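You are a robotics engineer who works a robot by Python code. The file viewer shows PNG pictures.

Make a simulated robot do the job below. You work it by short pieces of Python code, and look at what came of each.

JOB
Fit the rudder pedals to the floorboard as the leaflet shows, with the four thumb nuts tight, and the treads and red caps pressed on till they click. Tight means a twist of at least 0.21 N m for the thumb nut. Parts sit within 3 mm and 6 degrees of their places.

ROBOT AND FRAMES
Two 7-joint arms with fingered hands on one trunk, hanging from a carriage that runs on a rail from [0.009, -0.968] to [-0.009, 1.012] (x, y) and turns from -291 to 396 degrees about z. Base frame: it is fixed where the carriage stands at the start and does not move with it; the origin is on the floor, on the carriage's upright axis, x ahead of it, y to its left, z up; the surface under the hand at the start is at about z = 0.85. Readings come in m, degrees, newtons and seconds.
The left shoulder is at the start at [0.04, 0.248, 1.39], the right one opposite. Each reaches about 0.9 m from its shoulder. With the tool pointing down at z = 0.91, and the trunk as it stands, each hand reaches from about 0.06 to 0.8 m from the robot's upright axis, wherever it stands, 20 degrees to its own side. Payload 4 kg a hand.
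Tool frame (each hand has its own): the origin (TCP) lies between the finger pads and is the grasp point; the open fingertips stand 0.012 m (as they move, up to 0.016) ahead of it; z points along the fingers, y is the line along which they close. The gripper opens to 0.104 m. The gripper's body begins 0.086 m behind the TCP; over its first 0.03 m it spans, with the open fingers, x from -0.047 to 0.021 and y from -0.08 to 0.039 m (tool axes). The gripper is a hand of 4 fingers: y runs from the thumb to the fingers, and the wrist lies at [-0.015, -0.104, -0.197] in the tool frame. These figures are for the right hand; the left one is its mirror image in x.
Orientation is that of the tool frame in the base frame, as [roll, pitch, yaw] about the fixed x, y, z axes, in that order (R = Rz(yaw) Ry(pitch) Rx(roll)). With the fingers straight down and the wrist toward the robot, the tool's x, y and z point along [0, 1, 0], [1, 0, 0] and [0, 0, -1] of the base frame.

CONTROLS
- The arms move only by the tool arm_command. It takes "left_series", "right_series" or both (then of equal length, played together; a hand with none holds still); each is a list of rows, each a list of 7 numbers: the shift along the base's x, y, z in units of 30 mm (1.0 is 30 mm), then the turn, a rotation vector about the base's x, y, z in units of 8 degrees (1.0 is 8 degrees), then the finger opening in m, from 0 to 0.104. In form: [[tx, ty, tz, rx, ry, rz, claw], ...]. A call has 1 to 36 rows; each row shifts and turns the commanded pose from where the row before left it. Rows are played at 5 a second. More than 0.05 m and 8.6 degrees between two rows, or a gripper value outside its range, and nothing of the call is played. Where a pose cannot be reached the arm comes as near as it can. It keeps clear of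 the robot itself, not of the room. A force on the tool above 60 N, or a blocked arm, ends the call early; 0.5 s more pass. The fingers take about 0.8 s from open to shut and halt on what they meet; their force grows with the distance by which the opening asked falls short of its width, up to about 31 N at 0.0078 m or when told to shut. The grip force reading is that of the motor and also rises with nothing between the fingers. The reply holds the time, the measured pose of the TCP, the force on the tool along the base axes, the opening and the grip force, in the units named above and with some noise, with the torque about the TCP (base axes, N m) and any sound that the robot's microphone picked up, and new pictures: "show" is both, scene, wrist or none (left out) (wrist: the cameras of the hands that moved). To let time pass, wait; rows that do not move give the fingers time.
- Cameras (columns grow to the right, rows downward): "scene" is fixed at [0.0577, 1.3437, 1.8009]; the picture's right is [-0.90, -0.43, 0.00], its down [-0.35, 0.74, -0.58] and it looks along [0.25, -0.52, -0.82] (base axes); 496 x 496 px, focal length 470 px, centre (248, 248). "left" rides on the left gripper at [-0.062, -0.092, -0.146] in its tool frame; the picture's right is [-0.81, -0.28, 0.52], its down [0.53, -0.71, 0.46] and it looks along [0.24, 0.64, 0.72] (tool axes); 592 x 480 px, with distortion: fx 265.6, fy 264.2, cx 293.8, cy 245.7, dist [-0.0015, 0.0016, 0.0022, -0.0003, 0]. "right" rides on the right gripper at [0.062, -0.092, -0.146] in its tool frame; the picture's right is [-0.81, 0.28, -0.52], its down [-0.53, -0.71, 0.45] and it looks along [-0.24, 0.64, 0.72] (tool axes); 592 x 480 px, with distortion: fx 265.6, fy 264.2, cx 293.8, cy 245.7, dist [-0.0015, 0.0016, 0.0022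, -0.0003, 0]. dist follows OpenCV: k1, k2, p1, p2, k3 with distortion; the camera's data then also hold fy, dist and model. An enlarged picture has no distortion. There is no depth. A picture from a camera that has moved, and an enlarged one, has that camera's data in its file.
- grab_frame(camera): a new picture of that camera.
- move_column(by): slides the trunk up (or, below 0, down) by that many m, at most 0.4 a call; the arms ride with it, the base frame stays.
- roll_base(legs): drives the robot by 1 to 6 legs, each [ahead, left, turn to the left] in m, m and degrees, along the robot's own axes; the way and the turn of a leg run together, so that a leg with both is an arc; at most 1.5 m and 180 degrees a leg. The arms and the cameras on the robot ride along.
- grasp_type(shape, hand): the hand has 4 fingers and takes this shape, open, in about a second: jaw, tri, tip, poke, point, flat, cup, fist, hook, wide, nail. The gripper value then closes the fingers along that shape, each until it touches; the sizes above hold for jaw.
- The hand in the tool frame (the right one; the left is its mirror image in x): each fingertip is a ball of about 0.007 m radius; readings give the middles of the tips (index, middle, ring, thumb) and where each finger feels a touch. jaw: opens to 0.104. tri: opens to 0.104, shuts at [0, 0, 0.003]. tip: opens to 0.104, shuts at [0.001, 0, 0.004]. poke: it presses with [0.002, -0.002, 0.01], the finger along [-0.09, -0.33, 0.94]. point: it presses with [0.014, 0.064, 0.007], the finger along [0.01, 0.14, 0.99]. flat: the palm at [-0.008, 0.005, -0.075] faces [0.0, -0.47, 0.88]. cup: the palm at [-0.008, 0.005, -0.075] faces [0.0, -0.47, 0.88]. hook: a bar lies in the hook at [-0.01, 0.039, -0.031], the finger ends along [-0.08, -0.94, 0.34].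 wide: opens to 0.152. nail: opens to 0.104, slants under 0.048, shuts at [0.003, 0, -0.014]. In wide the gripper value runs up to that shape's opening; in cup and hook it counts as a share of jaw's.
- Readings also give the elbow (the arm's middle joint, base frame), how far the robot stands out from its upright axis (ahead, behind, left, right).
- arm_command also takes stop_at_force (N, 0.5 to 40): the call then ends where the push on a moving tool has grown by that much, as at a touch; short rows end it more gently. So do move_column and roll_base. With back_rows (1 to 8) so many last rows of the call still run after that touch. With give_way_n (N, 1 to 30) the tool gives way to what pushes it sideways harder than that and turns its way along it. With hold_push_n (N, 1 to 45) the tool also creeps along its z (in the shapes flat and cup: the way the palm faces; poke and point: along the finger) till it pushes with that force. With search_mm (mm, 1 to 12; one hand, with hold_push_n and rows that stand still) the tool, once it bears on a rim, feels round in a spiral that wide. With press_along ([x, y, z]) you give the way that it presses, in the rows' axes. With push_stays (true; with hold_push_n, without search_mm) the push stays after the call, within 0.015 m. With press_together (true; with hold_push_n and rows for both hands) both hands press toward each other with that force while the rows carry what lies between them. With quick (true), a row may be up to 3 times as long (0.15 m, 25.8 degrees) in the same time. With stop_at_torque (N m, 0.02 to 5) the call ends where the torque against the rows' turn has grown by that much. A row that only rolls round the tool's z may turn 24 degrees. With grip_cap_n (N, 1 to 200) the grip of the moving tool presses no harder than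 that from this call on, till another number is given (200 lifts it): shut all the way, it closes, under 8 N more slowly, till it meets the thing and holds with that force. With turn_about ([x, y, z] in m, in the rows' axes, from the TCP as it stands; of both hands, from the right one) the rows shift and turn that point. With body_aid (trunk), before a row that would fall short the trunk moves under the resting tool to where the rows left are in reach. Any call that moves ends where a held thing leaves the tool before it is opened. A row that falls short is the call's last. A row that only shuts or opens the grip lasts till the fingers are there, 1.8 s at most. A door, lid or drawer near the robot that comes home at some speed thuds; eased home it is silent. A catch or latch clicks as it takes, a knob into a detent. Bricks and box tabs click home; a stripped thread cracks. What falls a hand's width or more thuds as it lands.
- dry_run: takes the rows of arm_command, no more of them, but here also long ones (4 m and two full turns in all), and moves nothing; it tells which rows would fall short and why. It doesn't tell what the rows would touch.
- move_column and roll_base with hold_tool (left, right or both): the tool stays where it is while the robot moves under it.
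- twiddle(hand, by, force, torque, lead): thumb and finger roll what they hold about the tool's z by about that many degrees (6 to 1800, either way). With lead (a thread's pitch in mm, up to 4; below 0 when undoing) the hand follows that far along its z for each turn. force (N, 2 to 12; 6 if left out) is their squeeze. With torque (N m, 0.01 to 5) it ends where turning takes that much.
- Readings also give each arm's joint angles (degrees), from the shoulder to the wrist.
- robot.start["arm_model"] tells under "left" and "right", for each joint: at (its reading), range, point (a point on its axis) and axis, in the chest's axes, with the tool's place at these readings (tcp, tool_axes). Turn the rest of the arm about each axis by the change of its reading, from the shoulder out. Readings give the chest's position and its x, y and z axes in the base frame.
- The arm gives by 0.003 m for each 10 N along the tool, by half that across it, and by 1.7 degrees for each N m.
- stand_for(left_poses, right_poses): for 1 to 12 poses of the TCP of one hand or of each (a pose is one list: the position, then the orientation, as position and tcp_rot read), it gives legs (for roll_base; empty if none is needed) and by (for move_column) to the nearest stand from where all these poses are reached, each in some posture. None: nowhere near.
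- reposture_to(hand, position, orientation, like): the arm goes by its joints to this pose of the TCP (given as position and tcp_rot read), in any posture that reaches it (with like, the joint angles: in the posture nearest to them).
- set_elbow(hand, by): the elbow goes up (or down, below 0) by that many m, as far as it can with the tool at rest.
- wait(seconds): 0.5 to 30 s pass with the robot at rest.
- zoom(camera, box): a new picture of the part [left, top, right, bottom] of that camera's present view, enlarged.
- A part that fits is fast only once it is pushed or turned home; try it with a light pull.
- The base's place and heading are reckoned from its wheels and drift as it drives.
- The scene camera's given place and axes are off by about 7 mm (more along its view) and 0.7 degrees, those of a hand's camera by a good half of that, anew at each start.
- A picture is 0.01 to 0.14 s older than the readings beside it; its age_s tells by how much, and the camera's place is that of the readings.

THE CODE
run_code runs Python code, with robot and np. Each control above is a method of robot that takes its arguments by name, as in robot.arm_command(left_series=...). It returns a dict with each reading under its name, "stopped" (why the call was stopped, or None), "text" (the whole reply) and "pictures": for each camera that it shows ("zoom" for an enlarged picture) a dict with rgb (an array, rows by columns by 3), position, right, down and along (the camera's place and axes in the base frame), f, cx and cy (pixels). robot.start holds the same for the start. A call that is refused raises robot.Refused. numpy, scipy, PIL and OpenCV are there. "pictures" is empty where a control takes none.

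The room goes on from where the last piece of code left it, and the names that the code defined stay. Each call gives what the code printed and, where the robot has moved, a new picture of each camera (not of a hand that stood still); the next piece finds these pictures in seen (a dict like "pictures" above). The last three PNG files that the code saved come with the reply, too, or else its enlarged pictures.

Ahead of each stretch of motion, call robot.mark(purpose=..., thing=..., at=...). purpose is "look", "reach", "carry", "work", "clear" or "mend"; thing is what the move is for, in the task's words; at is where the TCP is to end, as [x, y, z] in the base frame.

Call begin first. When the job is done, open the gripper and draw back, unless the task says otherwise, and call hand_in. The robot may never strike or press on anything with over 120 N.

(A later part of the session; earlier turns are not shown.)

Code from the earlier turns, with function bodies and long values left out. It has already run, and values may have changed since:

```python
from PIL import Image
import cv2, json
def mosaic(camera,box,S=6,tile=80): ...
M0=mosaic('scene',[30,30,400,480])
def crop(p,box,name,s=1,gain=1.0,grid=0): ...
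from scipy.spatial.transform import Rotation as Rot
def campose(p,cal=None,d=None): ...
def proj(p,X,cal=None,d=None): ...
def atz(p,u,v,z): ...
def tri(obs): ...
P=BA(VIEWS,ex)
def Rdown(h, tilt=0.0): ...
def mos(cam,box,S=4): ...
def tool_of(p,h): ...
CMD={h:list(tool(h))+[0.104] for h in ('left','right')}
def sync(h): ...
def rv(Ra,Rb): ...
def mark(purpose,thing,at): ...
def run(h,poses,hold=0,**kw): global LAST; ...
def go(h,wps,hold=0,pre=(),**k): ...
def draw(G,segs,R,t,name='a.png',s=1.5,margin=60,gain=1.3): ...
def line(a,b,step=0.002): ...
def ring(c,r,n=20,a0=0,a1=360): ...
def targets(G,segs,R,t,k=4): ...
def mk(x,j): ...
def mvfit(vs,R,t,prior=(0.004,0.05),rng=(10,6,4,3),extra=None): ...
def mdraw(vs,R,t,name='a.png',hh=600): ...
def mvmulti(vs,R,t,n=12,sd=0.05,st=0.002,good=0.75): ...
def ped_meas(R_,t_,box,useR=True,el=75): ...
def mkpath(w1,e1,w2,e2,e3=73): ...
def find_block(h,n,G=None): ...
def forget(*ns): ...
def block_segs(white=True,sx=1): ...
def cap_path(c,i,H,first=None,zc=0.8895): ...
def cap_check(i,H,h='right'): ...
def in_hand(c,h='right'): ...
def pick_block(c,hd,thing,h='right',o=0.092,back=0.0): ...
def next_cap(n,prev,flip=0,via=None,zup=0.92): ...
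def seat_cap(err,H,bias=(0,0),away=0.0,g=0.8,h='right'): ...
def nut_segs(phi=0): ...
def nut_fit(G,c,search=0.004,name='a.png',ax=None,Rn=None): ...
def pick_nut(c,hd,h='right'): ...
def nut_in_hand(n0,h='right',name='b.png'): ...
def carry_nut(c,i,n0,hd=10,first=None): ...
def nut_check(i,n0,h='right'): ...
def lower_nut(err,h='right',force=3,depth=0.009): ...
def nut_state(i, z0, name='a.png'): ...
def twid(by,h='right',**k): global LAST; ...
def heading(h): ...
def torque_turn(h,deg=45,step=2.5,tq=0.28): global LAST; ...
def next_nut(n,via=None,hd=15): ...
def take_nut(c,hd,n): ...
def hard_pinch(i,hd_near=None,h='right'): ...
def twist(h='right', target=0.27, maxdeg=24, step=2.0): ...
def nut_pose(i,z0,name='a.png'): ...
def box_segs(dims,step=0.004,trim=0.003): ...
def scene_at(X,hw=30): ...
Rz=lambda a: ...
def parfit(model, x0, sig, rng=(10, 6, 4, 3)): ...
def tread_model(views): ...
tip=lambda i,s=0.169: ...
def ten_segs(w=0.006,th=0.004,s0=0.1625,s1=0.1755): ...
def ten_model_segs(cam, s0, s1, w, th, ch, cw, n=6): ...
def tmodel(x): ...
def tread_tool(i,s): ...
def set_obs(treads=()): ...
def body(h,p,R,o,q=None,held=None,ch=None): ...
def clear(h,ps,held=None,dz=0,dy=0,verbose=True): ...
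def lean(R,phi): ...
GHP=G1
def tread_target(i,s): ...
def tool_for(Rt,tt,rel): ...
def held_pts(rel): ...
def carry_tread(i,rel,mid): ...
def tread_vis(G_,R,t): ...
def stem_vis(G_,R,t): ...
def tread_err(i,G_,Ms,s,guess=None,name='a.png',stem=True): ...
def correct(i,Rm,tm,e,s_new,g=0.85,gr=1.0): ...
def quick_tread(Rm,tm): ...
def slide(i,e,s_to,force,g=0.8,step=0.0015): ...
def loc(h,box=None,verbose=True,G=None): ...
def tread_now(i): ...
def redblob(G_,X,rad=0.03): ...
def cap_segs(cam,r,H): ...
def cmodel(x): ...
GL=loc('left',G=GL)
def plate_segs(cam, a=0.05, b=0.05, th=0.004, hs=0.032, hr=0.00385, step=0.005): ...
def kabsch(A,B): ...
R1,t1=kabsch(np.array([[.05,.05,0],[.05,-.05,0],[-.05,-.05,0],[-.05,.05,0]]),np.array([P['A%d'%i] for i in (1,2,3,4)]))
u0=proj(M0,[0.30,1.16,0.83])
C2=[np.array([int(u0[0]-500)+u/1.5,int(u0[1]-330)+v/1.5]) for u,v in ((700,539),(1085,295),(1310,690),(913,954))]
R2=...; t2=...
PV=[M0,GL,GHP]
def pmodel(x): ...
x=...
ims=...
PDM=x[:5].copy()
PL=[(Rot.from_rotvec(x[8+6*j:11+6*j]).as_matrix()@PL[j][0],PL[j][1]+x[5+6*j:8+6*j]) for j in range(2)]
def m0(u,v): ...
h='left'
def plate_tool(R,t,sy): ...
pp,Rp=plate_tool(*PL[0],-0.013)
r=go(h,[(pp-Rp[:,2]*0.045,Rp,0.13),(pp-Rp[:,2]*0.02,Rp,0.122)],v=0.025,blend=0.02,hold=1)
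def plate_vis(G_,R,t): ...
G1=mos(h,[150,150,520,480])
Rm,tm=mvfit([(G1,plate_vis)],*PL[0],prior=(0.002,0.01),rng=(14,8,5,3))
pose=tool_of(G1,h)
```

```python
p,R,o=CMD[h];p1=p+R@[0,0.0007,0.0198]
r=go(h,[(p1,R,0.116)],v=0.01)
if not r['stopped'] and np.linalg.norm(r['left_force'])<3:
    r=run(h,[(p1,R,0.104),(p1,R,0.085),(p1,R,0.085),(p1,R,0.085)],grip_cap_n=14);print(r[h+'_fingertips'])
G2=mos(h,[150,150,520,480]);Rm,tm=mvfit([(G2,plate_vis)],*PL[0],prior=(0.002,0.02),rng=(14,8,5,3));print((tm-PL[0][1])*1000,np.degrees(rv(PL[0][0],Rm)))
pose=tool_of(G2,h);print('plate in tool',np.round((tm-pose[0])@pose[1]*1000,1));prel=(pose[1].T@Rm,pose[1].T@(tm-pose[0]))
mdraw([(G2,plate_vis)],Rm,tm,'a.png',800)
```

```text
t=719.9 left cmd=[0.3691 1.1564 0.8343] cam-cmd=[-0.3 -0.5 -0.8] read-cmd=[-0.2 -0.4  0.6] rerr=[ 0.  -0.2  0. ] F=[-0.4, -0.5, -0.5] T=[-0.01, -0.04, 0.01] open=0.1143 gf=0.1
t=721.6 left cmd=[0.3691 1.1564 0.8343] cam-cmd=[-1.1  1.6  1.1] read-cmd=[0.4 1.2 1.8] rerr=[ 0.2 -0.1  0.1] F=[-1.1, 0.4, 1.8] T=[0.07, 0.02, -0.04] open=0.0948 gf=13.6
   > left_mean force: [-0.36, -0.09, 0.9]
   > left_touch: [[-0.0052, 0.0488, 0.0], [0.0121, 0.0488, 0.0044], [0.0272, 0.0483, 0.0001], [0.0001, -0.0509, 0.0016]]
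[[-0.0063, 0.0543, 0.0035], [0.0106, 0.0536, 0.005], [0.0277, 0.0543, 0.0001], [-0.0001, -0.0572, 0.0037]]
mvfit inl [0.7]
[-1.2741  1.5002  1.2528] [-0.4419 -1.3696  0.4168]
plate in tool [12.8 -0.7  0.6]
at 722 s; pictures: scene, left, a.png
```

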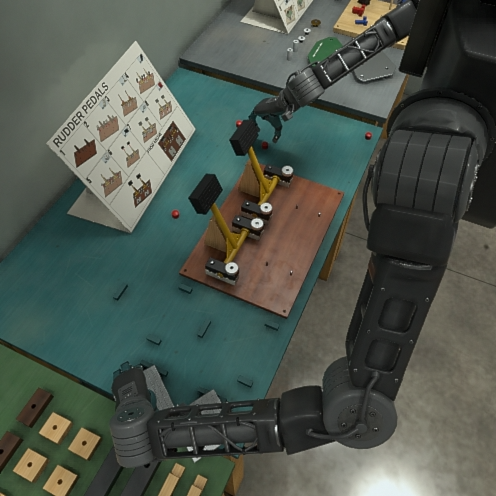

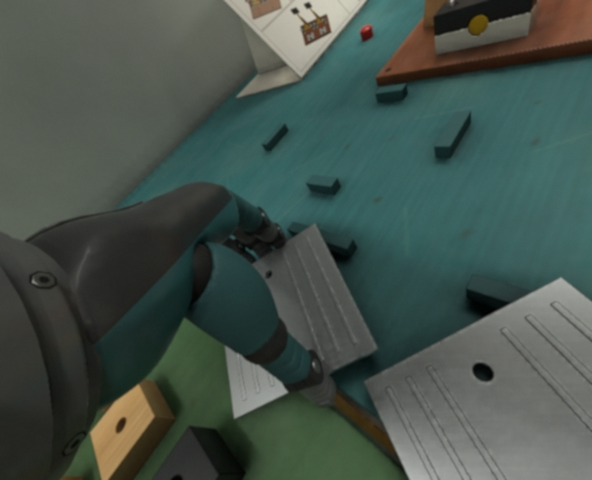

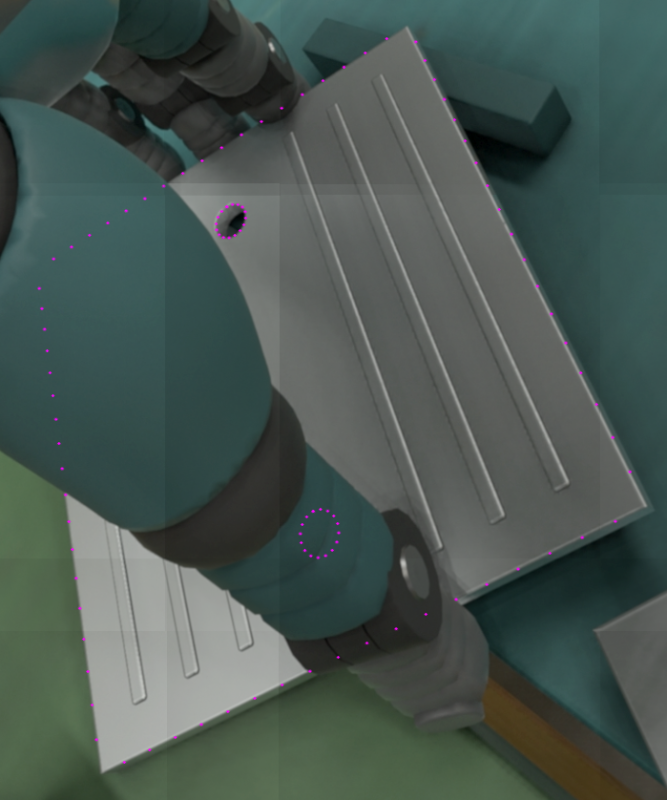

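```python
def plate_goal(j,z):
    a,b=(P['q1'],P['q2']) if j==1 else (P['q3'],P['q4']);d=a-b;return Rz(np.degrees(np.arctan2(d[1],d[0]))),np.r_[((a+b)/2)[:2],z]
def plate_hand_vis(G_,R,t):
    sg=plate_vis(G_,R,t)
    if G_['cam']=='scene': return sg
    out=[]
    for s in sg:
        m=(s[:,1]<-0.018)|((s[:,0]<-0.012)&(s[:,1]>0.005)&(np.abs(s).max(1)>0.045))|((s[:,0]>0.02)&(s[:,1]<0.008))
        for part in np.split(np.arange(len(s)),np.where(np.diff(m.astype(int))!=0)[0]+1):
            if m[part[0]] and len(part)>2: out.append(s[part])
    return out
def plate_in_hand(G_=None,name='a.png'):
    G_=G_ or mos(h,[200,200,420,440]);g=dict(G_);g['d']=np.zeros(6);pose=tool_of(g,h)
    Rm,tm=mvfit([(g,plate_hand_vis)],pose[1]@prel[0],pose[0]+pose[1]@prel[1],prior=(0.002,0.05),rng=(16,10,6,4,3))
    rl=(pose[1].T@Rm,pose[1].T@(tm-pose[0]));print('plate in tool',np.round(rl[1]*1000,1),np.round(np.degrees(rv(np.array([[0,1,0],[1,0,0],[0,0,-1.]]),rl[0])),2))
    if name: mdraw([(g,plate_hand_vis)],Rm,tm,name,700)
    return rl
mark('carry','heel plate',list(tool_for(*plate_goal(1,0.842),prel)[0]))
p,R,o=CMD[h];r=go(h,[(p+[0,0,0.02],None,None)],v=0.008,hold=1);print(r[h+'_fingertips'])
prel=plate_in_hand()
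```

```text
t=723.1 left cmd=[0.3691 1.1564 0.853 ] cam-cmd=[-0.5 -0.3  0. ] read-cmd=[0.1 1.  0.2] rerr=[ 0.  -0.2  0.1] F=[0.4, -0.3, 0.9] T=[-0.01, 0.01, 0.0] open=0.0832 gf=13.1
   > stopped in row 6 (left hand): the held thing left the tool; the commanded pose is now the measured one
[[-0.006, 0.0419, 0.0051], [0.0105, 0.0461, 0.0042], [0.028, 0.0497, 0.0015], [0.0006, -0.0384, 0.005]]
mvfit inl [0.41]
plate in tool [12.3 -0.4  0.2] [-1.15  0.39  0.07]
at 723 s; pictures: scene, left, a.png
```

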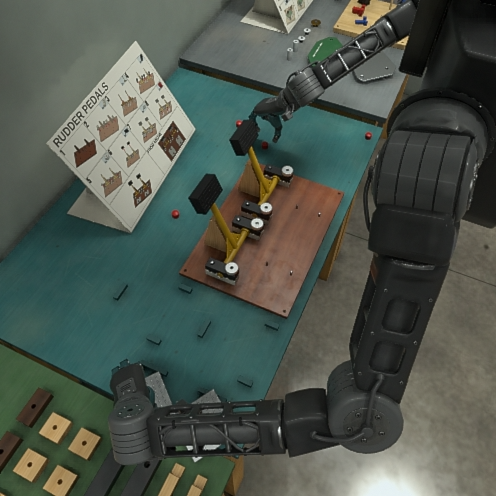

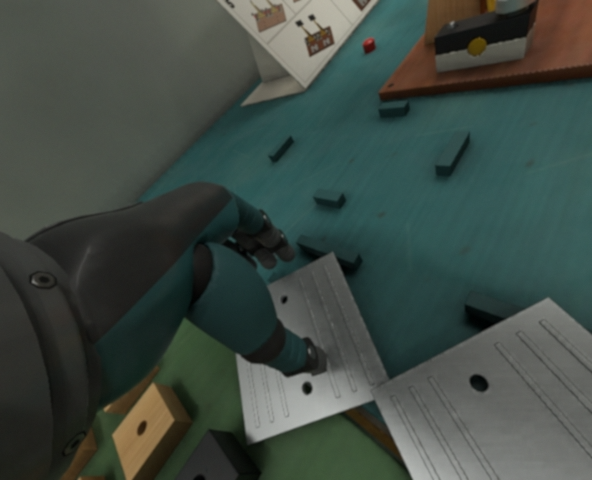

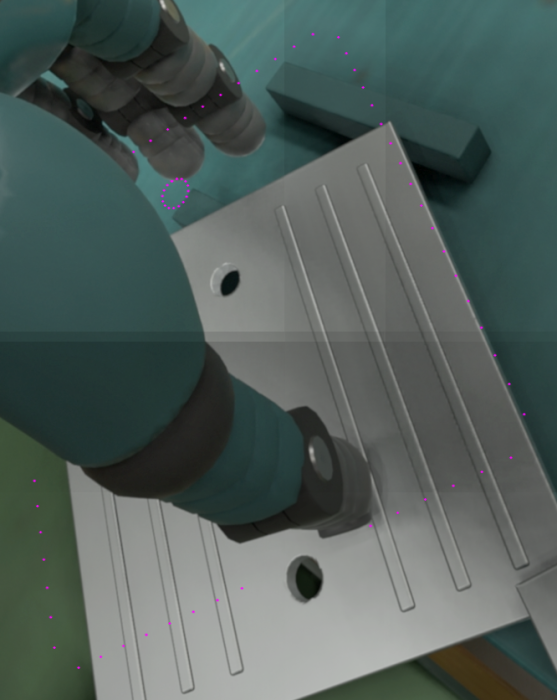

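```python
G4=mos(h,[150,150,592,480]);pose=tool_of(G4,h)
vs=[(G4,plate_vis)]
Rm,tm=mvmulti(vs,PL[0][0],PL[0][1]-PL[0][0][:,0]*0.015,n=20,sd=0.04,st=0.003,good=0.72);print(tm,(tm-PL[0][1])@PL[0][0]*1000,np.degrees(rv(PL[0][0],Rm)),Rm[:,2])
R2_,t2_=mvfit(vs,*PL[1],prior=(0.002,0.02));print((t2_-PL[1][1])*1000,np.degrees(rv(PL[1][0],R2_)))
q=dict(G4);im=G4['rgb'].copy()
for R_,t_ in ((Rm,tm),(R2_,t2_)):
    for u in proj(G4,np.vstack(plate_vis(G4,R_,t_))@R_.T+t_): cv2.circle(im,(int(u[0]),int(u[1])),2,(255,0,255),-1)
q['rgb']=im;crop(q,[0,0,3000,3000],'a.png',0.8,1.2,100)
crop(G2,[200,200,900,1100],'b.png',1.3,1.5,50)
Ms=scene_at([0.3,1.18,0.83],75);crop(Ms,[0,0,2000,2000],'c.png',1.2,1.3,100)
```

```text
score 0.84 0
[0.3646 1.1759 0.8318] [-14.4203   0.3709   0.8736] [ 0.5764 -5.1044 -2.2669] [-0.084   0.1276  0.9883]
mvfit inl [0.42]
[-0.2422  0.0702 -0.5939] [-0.3402  0.293   0.4599]
at 723 s; pictures: a.png, b.png, c.png
```

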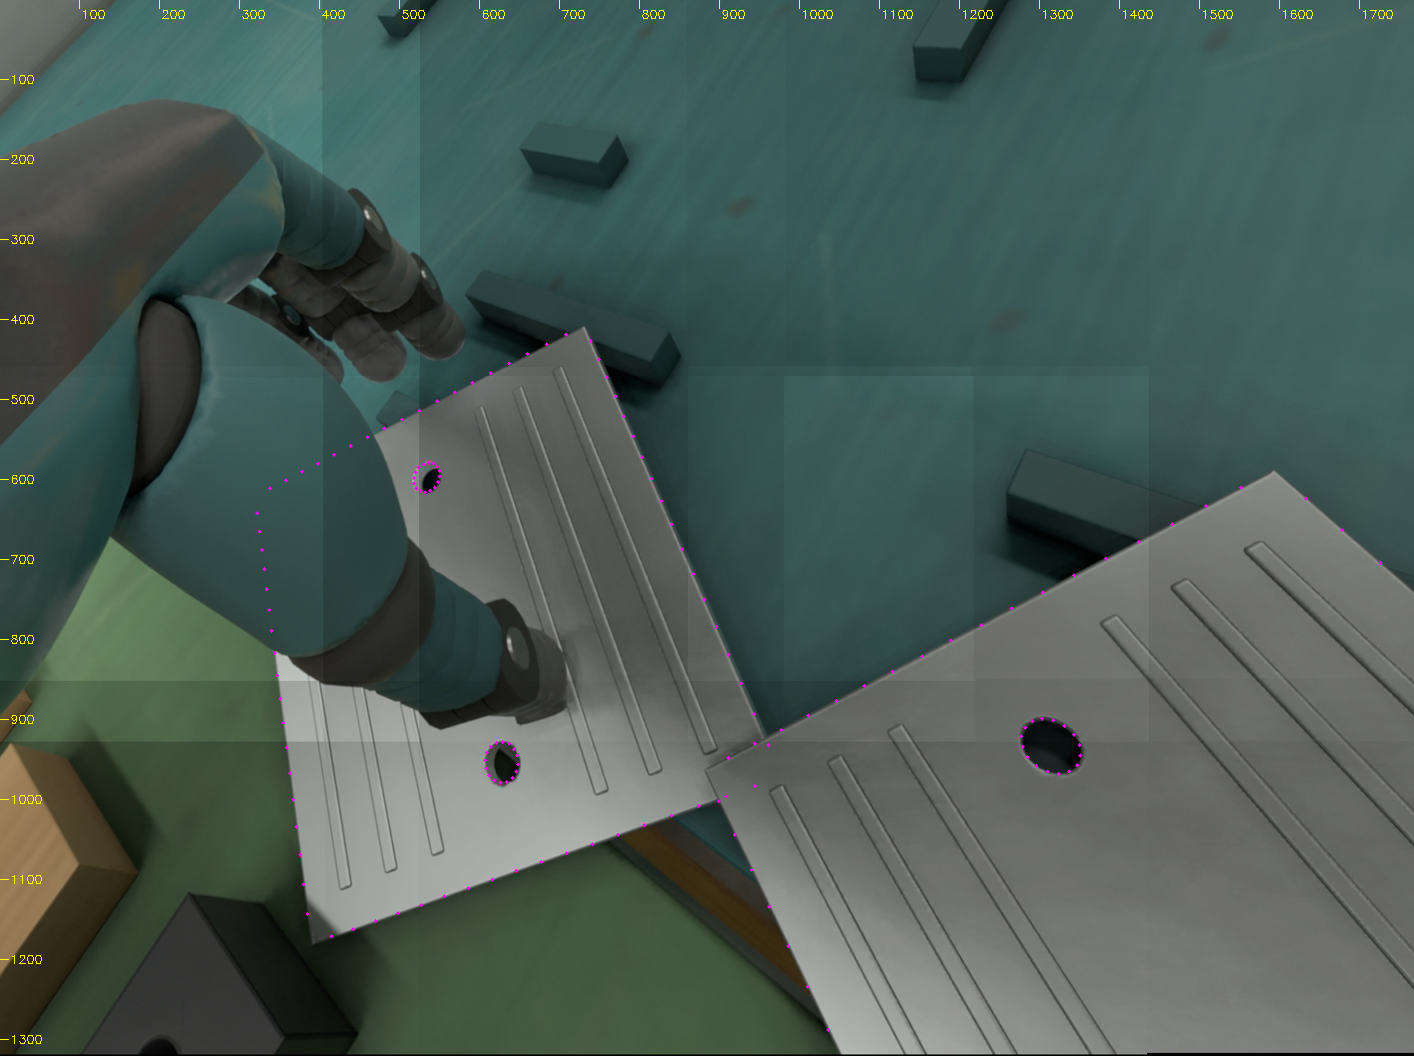

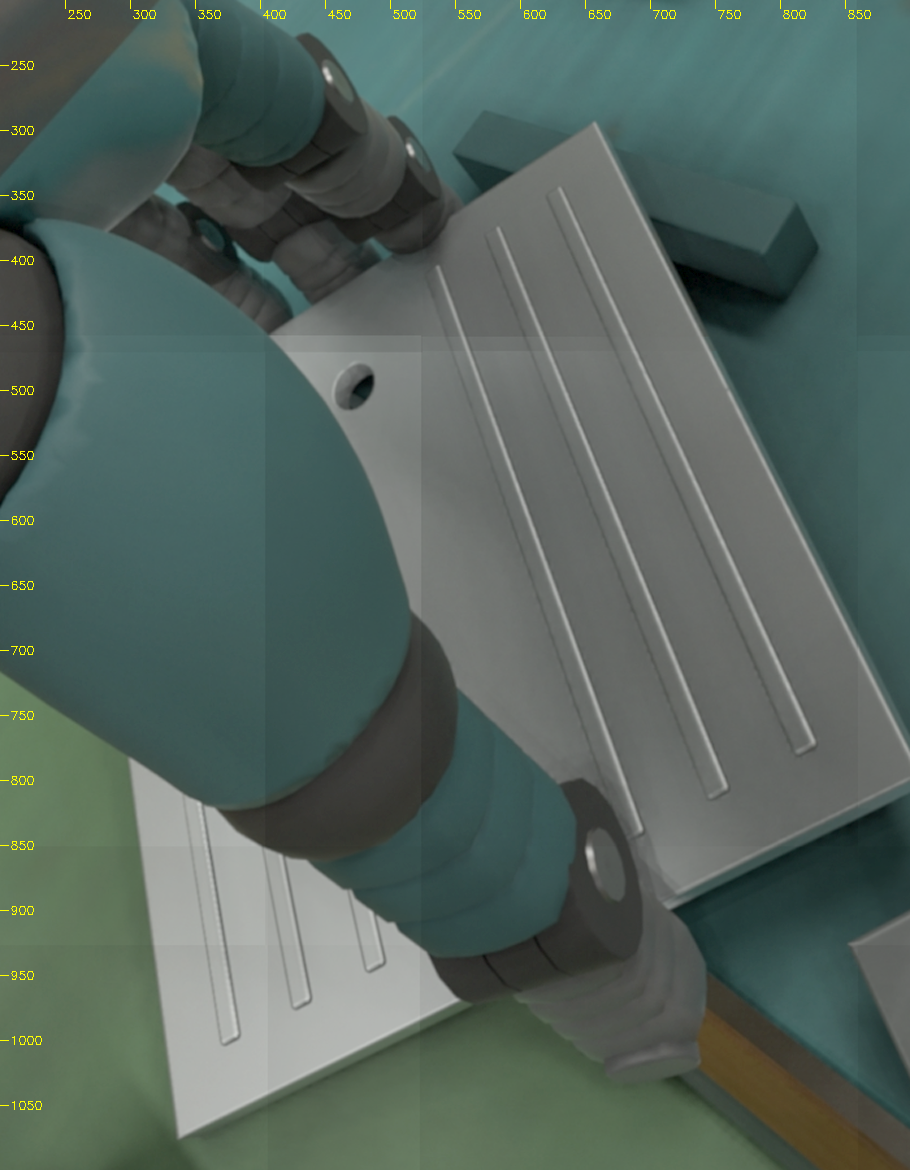

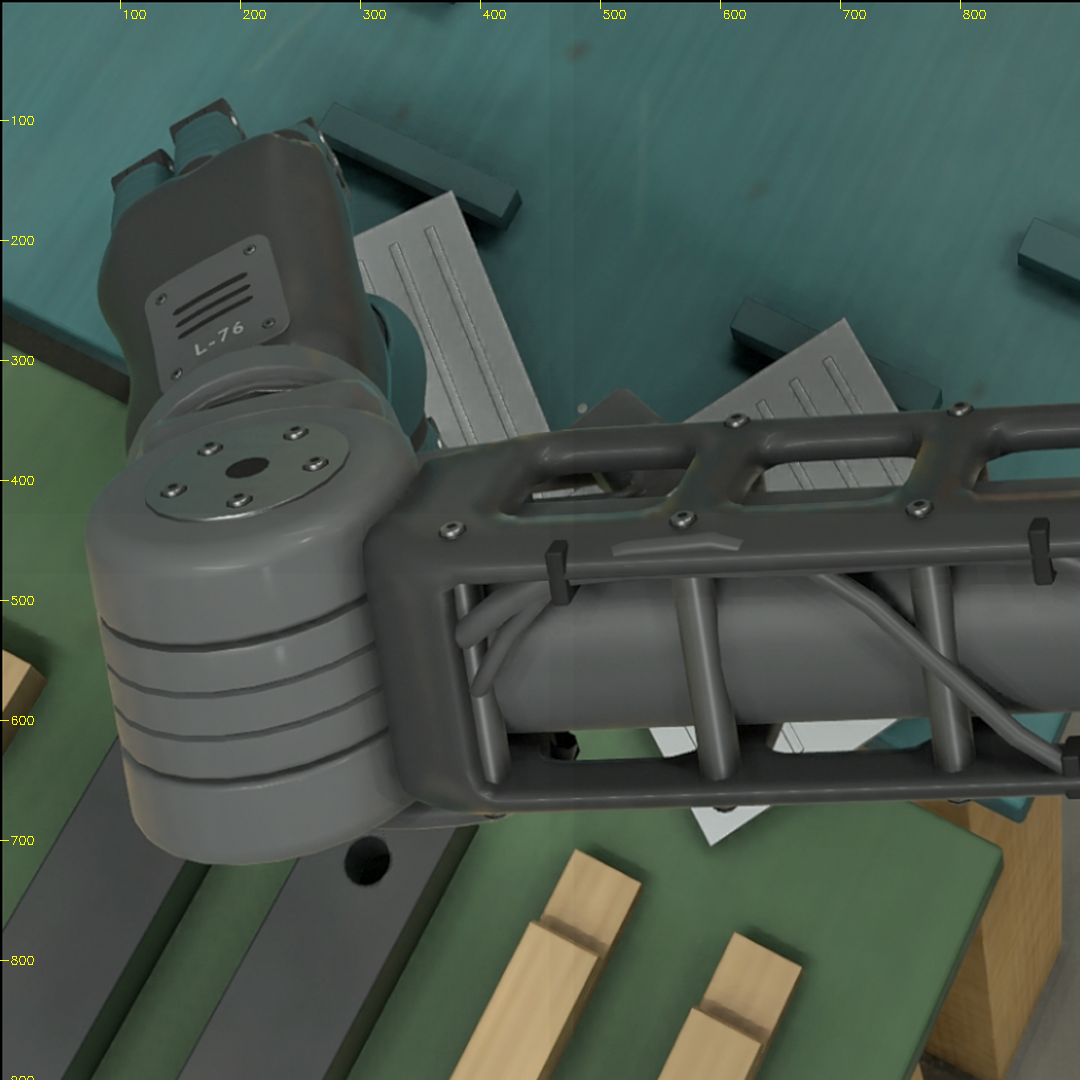

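```python
PL[0]=(Rm,tm)
def tool_plane(G_,u,x0,hh='left'):
    p,R=tool_of(G_,hh);Rc,tc=campose(G_,d=np.zeros(6));d=R.T@Rc@np.array([(u[0]-G_['cx'])/G_['f'],(u[1]-G_['cy'])/G_['f'],1]);o=R.T@(tc-p)
    return o+d*(x0-o[0])/d[0]
for n,u,xs,tipc in (('thumb IP',(665.4,865.4),(-0.007,-0.008,-0.009,-0.01),(-0.0572,0.0037)),('index DIP',(520,320.8),(-0.013,-0.014,-0.015),(0.0543,0.0035)),('index PIP',(461.5,262.3),(-0.013,-0.014,-0.015),(0.0543,0.0035))):
    for x0 in xs:
        X=tool_plane(G2,u,x0);d=np.array(tipc)-X[1:];print(n,np.round(X*1000,1),'len',round(np.linalg.norm(d)*1000,1),'slant out',round(np.degrees(np.arctan2(d[0]*np.sign(tipc[0]),d[1]))))
Ms=scene_at([0.456,0.37,0.9],30);crop(Ms,[0,0,2000,2000],'a.png',2.5,1.5)
print(r['text'])
```

```text
thumb IP [ -7.  -49.  -11.9] len 17.7 slant out 28
thumb IP [ -8.  -49.7 -14.3] len 19.5 slant out 23
thumb IP [ -9.  -50.4 -16.6] len 21.4 slant out 19
thumb IP [-10.  -51.1 -18.9] len 23.5 slant out 15
index DIP [-13.  52. -12.] len 15.7 slant out 9
index DIP [-14.   49.2 -14.6] len 18.8 slant out 16
index DIP [-15.   46.5 -17.2] len 22.2 slant out 21
index PIP [-13.   54.1 -30.1] len 33.6 slant out 0
index PIP [-14.   51.4 -32.4] len 36.0 slant out 5
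index PIP [-15.   48.6 -34.6] len 38.5 slant out 9
time: 723.1
left_position: [0.3692, 1.1574, 0.8532]
left_tcp_rot: [175.3, 6.2, 54.2]
left_force: [0.4, -0.3, 0.9]
left_torque: [-0.01, 0.01, 0.0]
left_opening: 0.0832
left_gripper_force: 13.1
left_shape: wide
left_fingertips: [[-0.006, 0.0419, 0.0051], [0.0105, 0.0461, 0.0042], [0.028, 0.0497, 0.0015], [0.0006, -0.0384, 0.005]]
left_joint angles: [-14.8, 32.8, 21.3, 78.6, 79.1, -66.1, -72.0]
left_elbow: [-0.0094, 1.0963, 1.1369]
right_position: [0.4561, 0.3694, 0.8666]
right_tcp_rot: [-179.9, 0.1, 80.3]
right_force: [-0.3, 0.4, -0.3]
right_torque: [-0.01, -0.01, 0.01]
right_opening: 0.0497
right_gripper_force: 0.1
right_shape: tri
right_fingertips: [[0.0096, 0.0317, 0.0036], [-0.0083, 0.0323, 0.0042], [-0.0251, -0.0065, -0.0554], [-0.0002, -0.0332, 0.0024]]
right_joint angles: [26.6, 58.6, -69.6, 104.3, 8.2, -51.8, 81.5]
right_elbow: [0.1331, 0.1532, 1.2353]
left joints allow a turn about the tool's z of: [120.0, -270.0]
trunk travel left (down, up): [-0.523, 0.24]
robot x, y, heading: [-0.0058, 0.6662, 0.1]
stands out: [0.526, 0.094, 0.656, 0.587]
chest position: [-0.0059, 0.6633, 1.4005]
chest axes: [[1.0, 0.0047, 0.0], [-0.0047, 1.0, 0.0], [0.0, 0.0, 1.0]]
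stopped in row 6 (left hand): the held thing left the tool; the commanded pose is now the measured one
at 723 s; pictures: a.png
```

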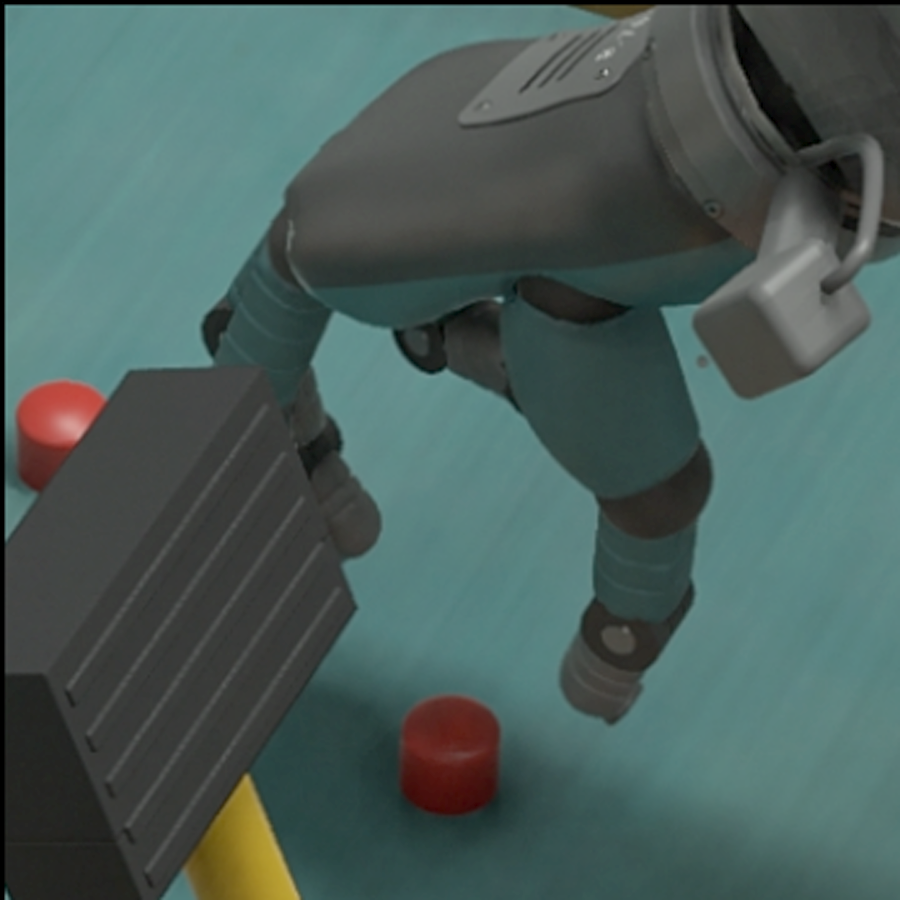

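```python
GR=mos('right',[250,190,380,380]);crop(GR,[0,0,2000,2000],'a.png',1.5,1.6,50)
crop(G1,[500,750,950,1200],'b.png',1.5,1.6,50)
Ms2=mosaic('scene',[245,105,305,150],S=6);Ms2['cam']='scene';crop(Ms2,[0,0,2000,2000],'c.png',3,1.6,50)
```

```text
at 723 s; pictures: a.png, b.png, c.png
```

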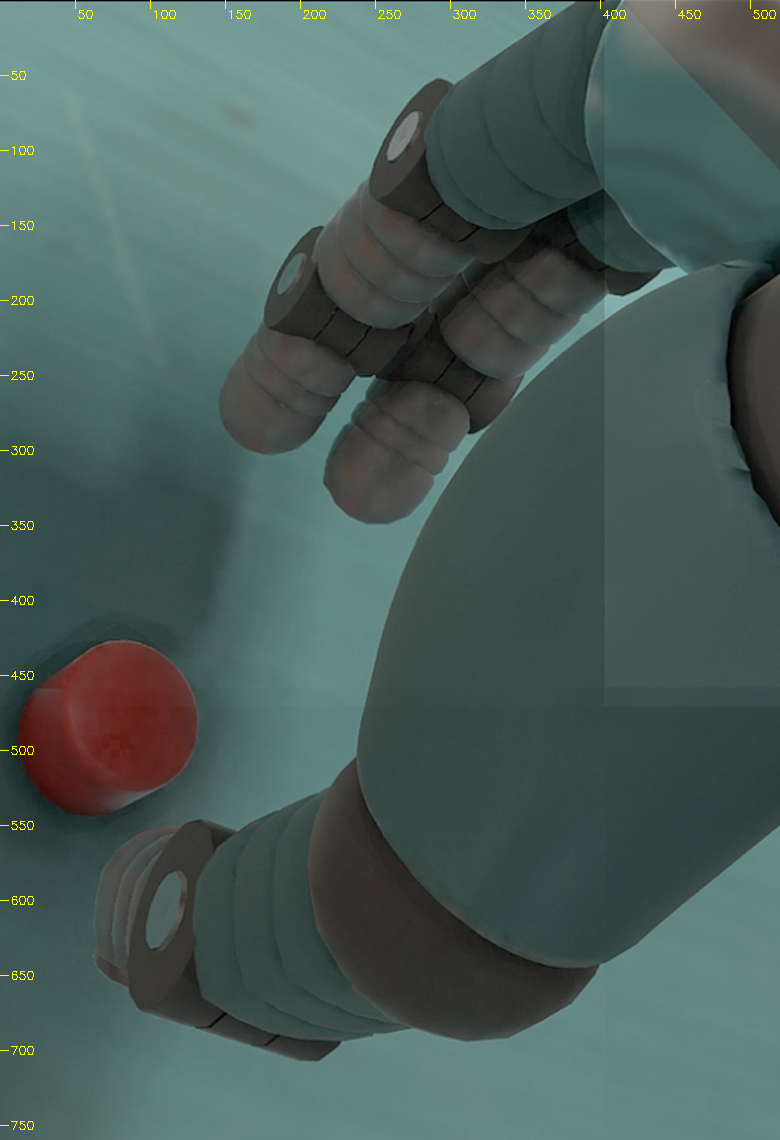

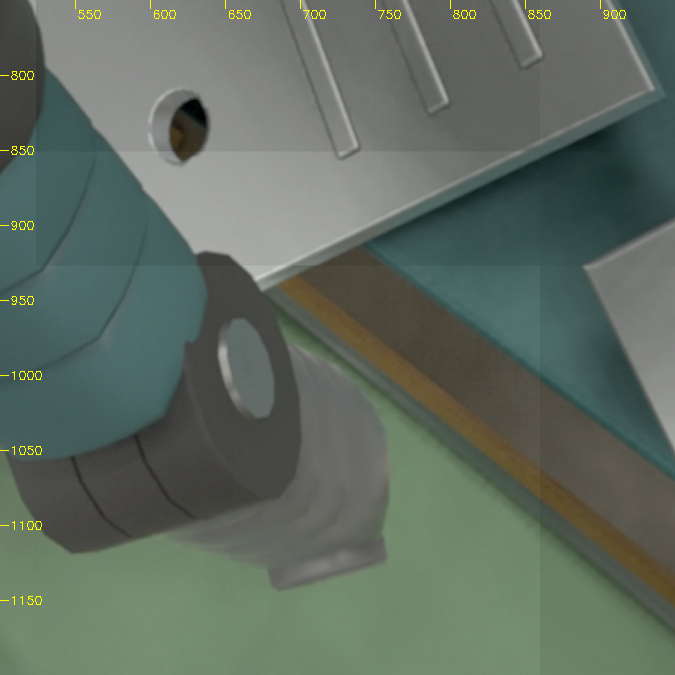

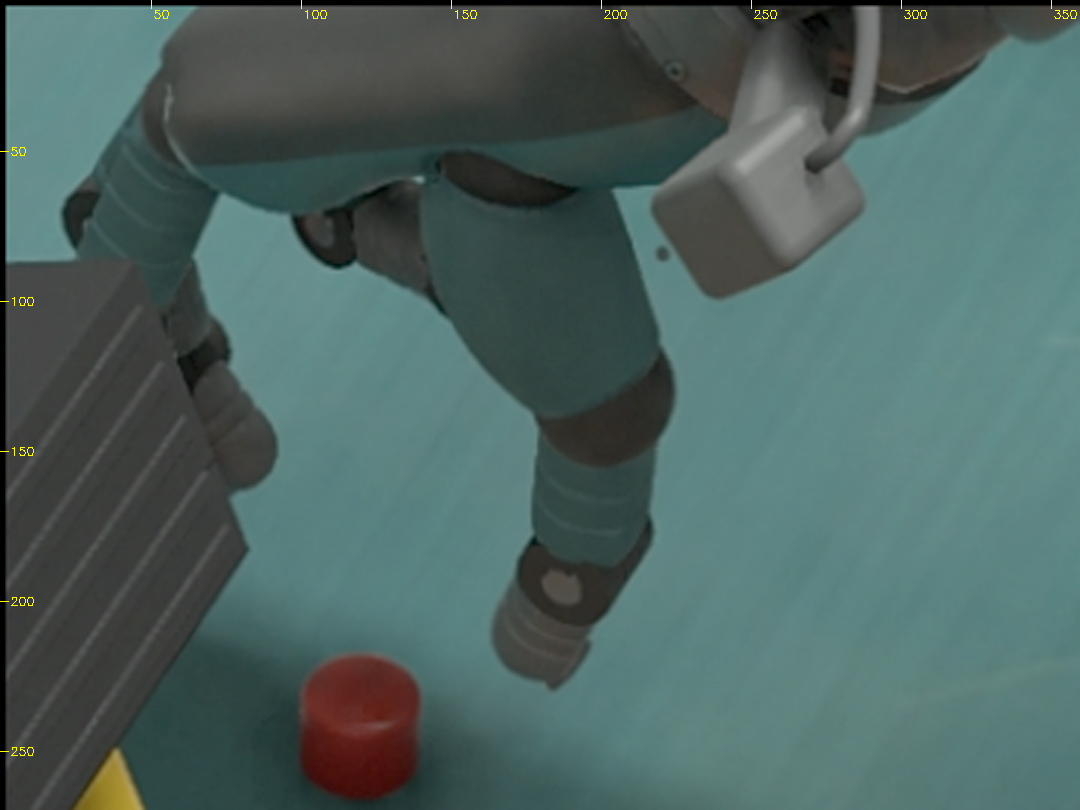

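```python
X=tri([(GR,164/1.5,911/1.5),(Ms2,562/3-.33,586/3-.33)]);pr=tool_of(GR,'right');Xt=(X-pr[0])@pr[1];print('IP disc in tool',np.round(Xt*1000,1))
for x0 in (0.008,0.009,0.010,0.011):
    out=[]
    for g,hh,u,tp in ((GR,'right',(164/1.5,911/1.5),(-0.0002,-0.0332,0.0024)),(G4,'left',(645,805),(0.0006,-0.0384,0.005)),(G2,'left',(665.4,865.4),(-0.0001,-0.0572,0.0037)),(GL,'left',(1262,1488),(0,-0.0593,0.0014)),(G1,'left',(500+248/1.5,750+369/1.5),(-0.0002,-0.0688,-0.0042))):
        X=tool_plane(g,u,x0 if hh=='right' else -x0,hh);d=np.array(tp[1:])-X[1:];out.append((round(np.linalg.norm(d)*1000,1),round(np.degrees(np.arctan2(-d[0],d[1])))))
    print(x0,out)
for x0 in (0.007,0.008,0.009):
    out=[]
    for g,hh,u1,u2,tp in ((GR,'right',(292/1.5,273/1.5),(403/1.5,137/1.5),(0.0096,0.0317,0.0036)),(G4,'left',(427/.8,279/.8),(373/.8,219/.8),(-0.006,0.0419,0.0051)),(G2,'left',(520,320.8),(461.5,262.3),(-0.0063,0.0543,0.0035))):
        s=1 if hh=='right' else -1;X=tool_plane(g,u1,tp[0]+s*x0,hh);Y=tool_plane(g,u2,tp[0]+s*(x0+0.001),hh);d=np.array(tp[1:])-X[1:];d2=X[1:]-Y[1:]
        out.append((round(np.linalg.norm(d)*1000,1),round(np.degrees(np.arctan2(d[0],d[1]))),round(np.linalg.norm(d2)*1000,1),round(np.degrees(np.arctan2(d2[0],d2[1])))))
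    print('index',x0,out)
```

```text
IP disc in tool [  9.4 -42.5 -18.3]
0.008 [(np.float64(18.9), -24), (np.float64(19.8), -10), (np.float64(19.5), 23), (np.float64(19.9), 19), (np.float64(21.7), 8)]
0.009 [(np.float64(21.5), -24), (np.float64(22.3), -11), (np.float64(21.4), 19), (np.float64(21.9), 15), (np.float64(23.7), 7)]
0.01 [(np.float64(24.1), -24), (np.float64(24.8), -12), (np.float64(23.5), 15), (np.float64(24.0), 12), (np.float64(25.8), 5)]
0.011 [(np.float64(26.7), -24), (np.float64(27.2), -12), (np.float64(25.6), 12), (np.float64(26.1), 10), (np.float64(27.9), 4)]
index 0.007 [(np.float64(15.0), -37, np.float64(23.8), -15), (np.float64(15.6), -14, np.float64(22.1), -8), (np.float64(16.6), 11, np.float64(20.3), 2)]
index 0.008 [(np.float64(16.2), -22, np.float64(23.3), -15), (np.float64(17.8), -4, np.float64(21.7), -8), (np.float64(19.8), 17, np.float64(19.9), 2)]
index 0.009 [(np.float64(18.3), -10, np.float64(22.8), -15), (np.float64(20.5), 4, np.float64(21.3), -8), (np.float64(23.2), 22, np.float64(19.6), 2)]
at 723 s; pictures: none, as the robot has not moved
```

```python
h='left';sync(h)
pp,Rp=plate_tool(*PL[1],0.0);mark('mend','heel plate',list(pp))
p=CMD[h][0]
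r=go(h,[(p+[-0.02,0,0.018],None,0.11),(pp-Rp[:,2]*0.04,Rp,0.124),(pp-Rp[:,2]*0.018,Rp,0.122)],v=0.03,blend=0.02,hold=1);print(r['left_joint angles'])
G1=mos(h,[150,150,520,480]);Rm,tm=mvfit([(G1,plate_vis)],*PL[1],prior=(0.002,0.01),rng=(14,8,5,3));print((tm-PL[1][1])*1000,np.degrees(rv(PL[1][0],Rm)))
pose=tool_of(G1,h);e=(tm-pose[0])@pose[1];print('plate in tool',np.round(e*1000,1))
mdraw([(G1,plate_vis)],Rm,tm,'a.png',800)
Ms=scene_at([0.33,1.18,0.83],60);crop(Ms,[0,0,2000,2000],'b.png',1.3,1.3,100)
```

```text
t=725.1 left cmd=[0.2362 1.1615 0.8511] cam-cmd=[-0.3 -0.7  0.2] read-cmd=[ 2.  -0.1  0.7] rerr=[ 0.2 -0.1 -0. ] F=[-0.2, 0.8, -0.2] T=[0.01, -0.02, 0.01] open=0.125 gf=0.1
[-35.8, 25.7, 34.6, 90.6, 84.6, -66.9, -78.4]
mvfit inl [0.77]
[-1.4183 -0.6552  0.575 ] [-0.0545  0.2331  0.3043]
plate in tool [-0.7 -0.9 18.1]
at 725 s; pictures: scene, left, a.png, b.png
```

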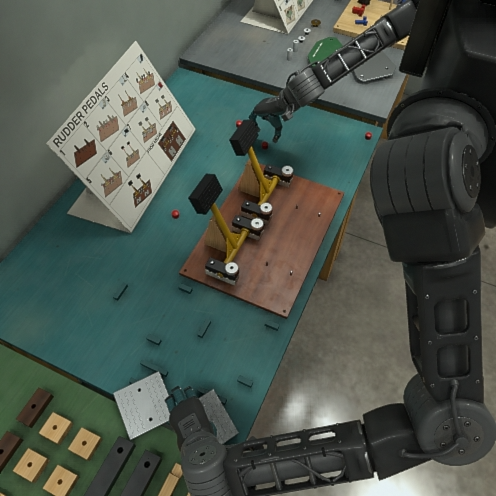

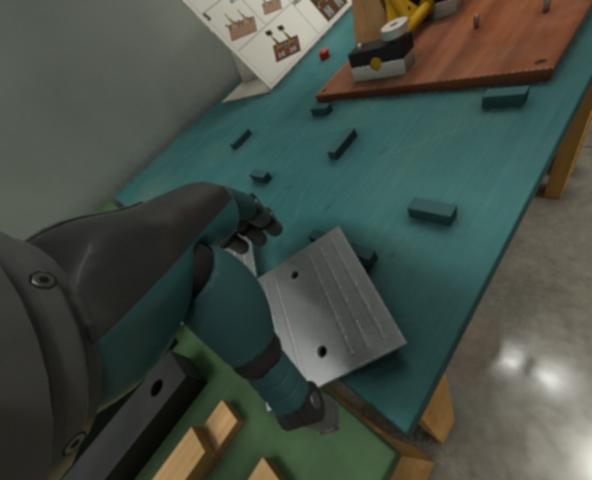

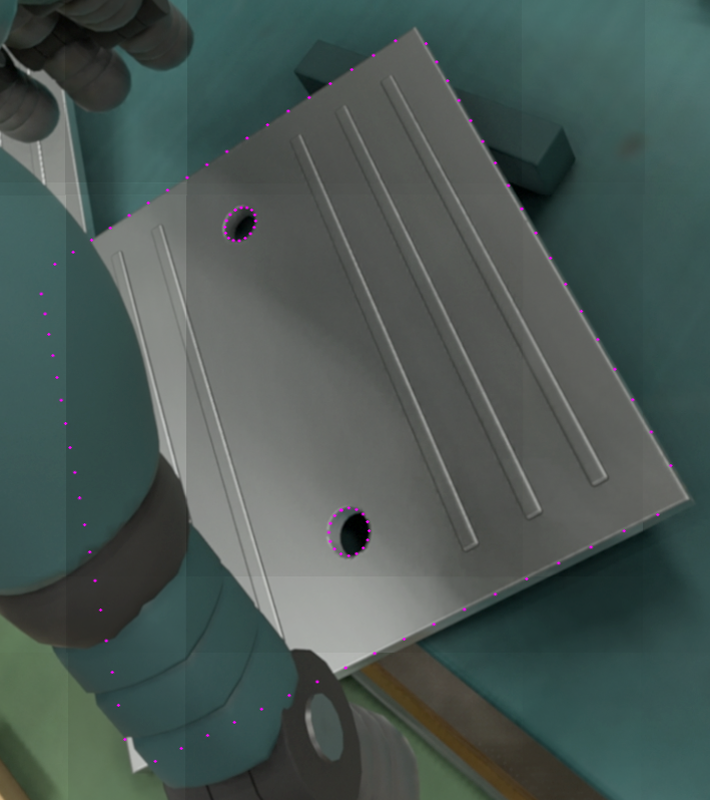

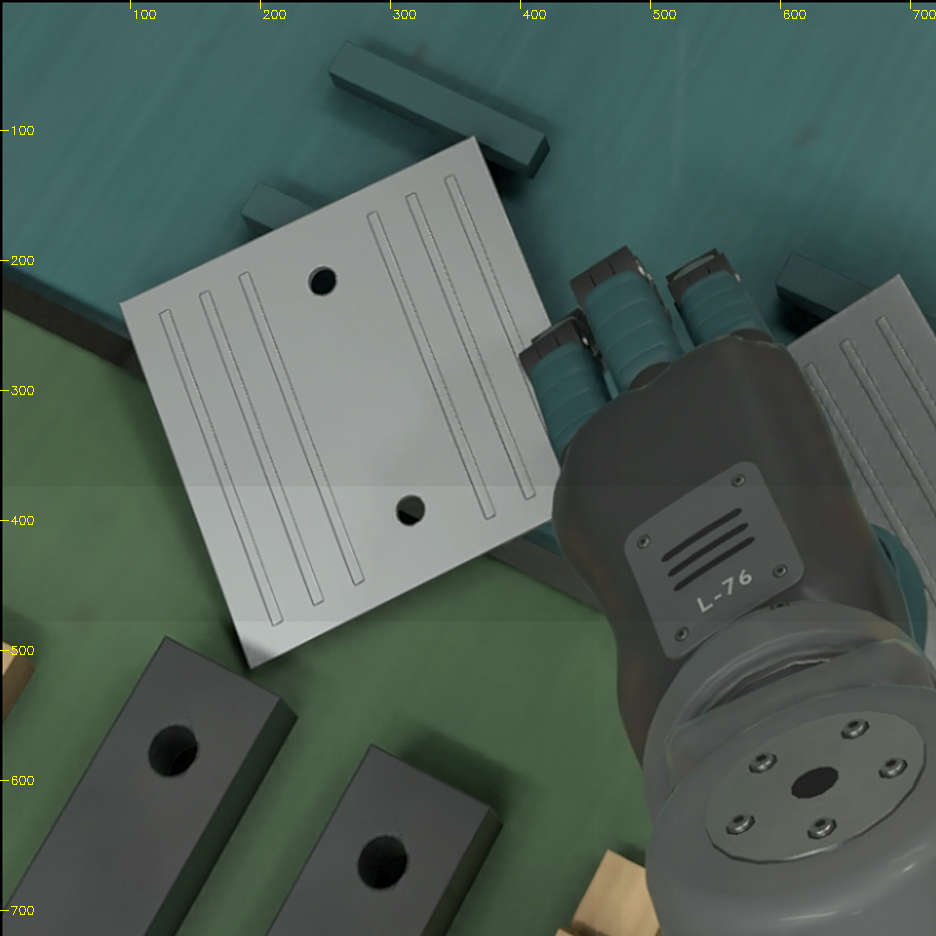

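```python
p,R,o=CMD[h];p1=p+R@[e[0]-0.002,e[1]*0.8,e[2]+0.0003]
r=go(h,[(p1,R,0.114)],v=0.01,hold=1)
print(r[h+'_fingertips'])
if not r['stopped'] and np.linalg.norm(r['left_force'])<3:
    r=run(h,[(p1,R,0.104),(p1,R,0.09),(p1,R,0.09),(p1,R,0.09)],grip_cap_n=6);print(r[h+'_fingertips'])
prel=(np.array([[0,1,0],[1,0,0],[0,0,-1.]]),np.array([0.002,0,0]))
G2=mos(h,[150,150,520,480]);prel=plate_in_hand(G2)
crop(G2,[200,200,950,1100],'b.png',1.3,1.5,50)
```

```text
t=726.6 left cmd=[0.2341 1.1569 0.8332] cam-cmd=[-0.5  0.8  2.3] read-cmd=[0.1 0.8 1.2] rerr=[ 0.3 -0.  -0. ] F=[-0.4, 0.5, 0.4] T=[0.0, -0.03, -0.02] open=0.1137 gf=0.0
[[-0.0062, 0.0632, 0.0005], [0.011, 0.0626, 0.0011], [0.0266, 0.0651, -0.0023], [-0.0006, -0.0576, 0.0011]]
t=728.2 left cmd=[0.2341 1.1569 0.8332] cam-cmd=[-0.2  1.3  2. ] read-cmd=[0.4 1.2 1. ] rerr=[ 0.4  0.  -0.1] F=[1.3, 0.4, 0.6] T=[0.03, 0.03, 0.0] open=0.0976 gf=6.2
   > left_mean force: [0.08, 0.14, 0.64]
   > left_touch: [[-0.0062, 0.0514, 0.0003], [0.011, 0.0512, 0.0045], [0.0266, 0.051, 0.0002], [0.0001, -0.0483, 0.0]]
[[-0.0062, 0.0564, 0.003], [0.0115, 0.0562, 0.0042], [0.0276, 0.0564, 0.0003], [0.0005, -0.0549, 0.0023]]
mvfit inl [0.75]
plate in tool [2.3 0.8 0.5] [-1.51 -0.02 -0.84]
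at 728 s; pictures: scene, left, a.png, b.png
```

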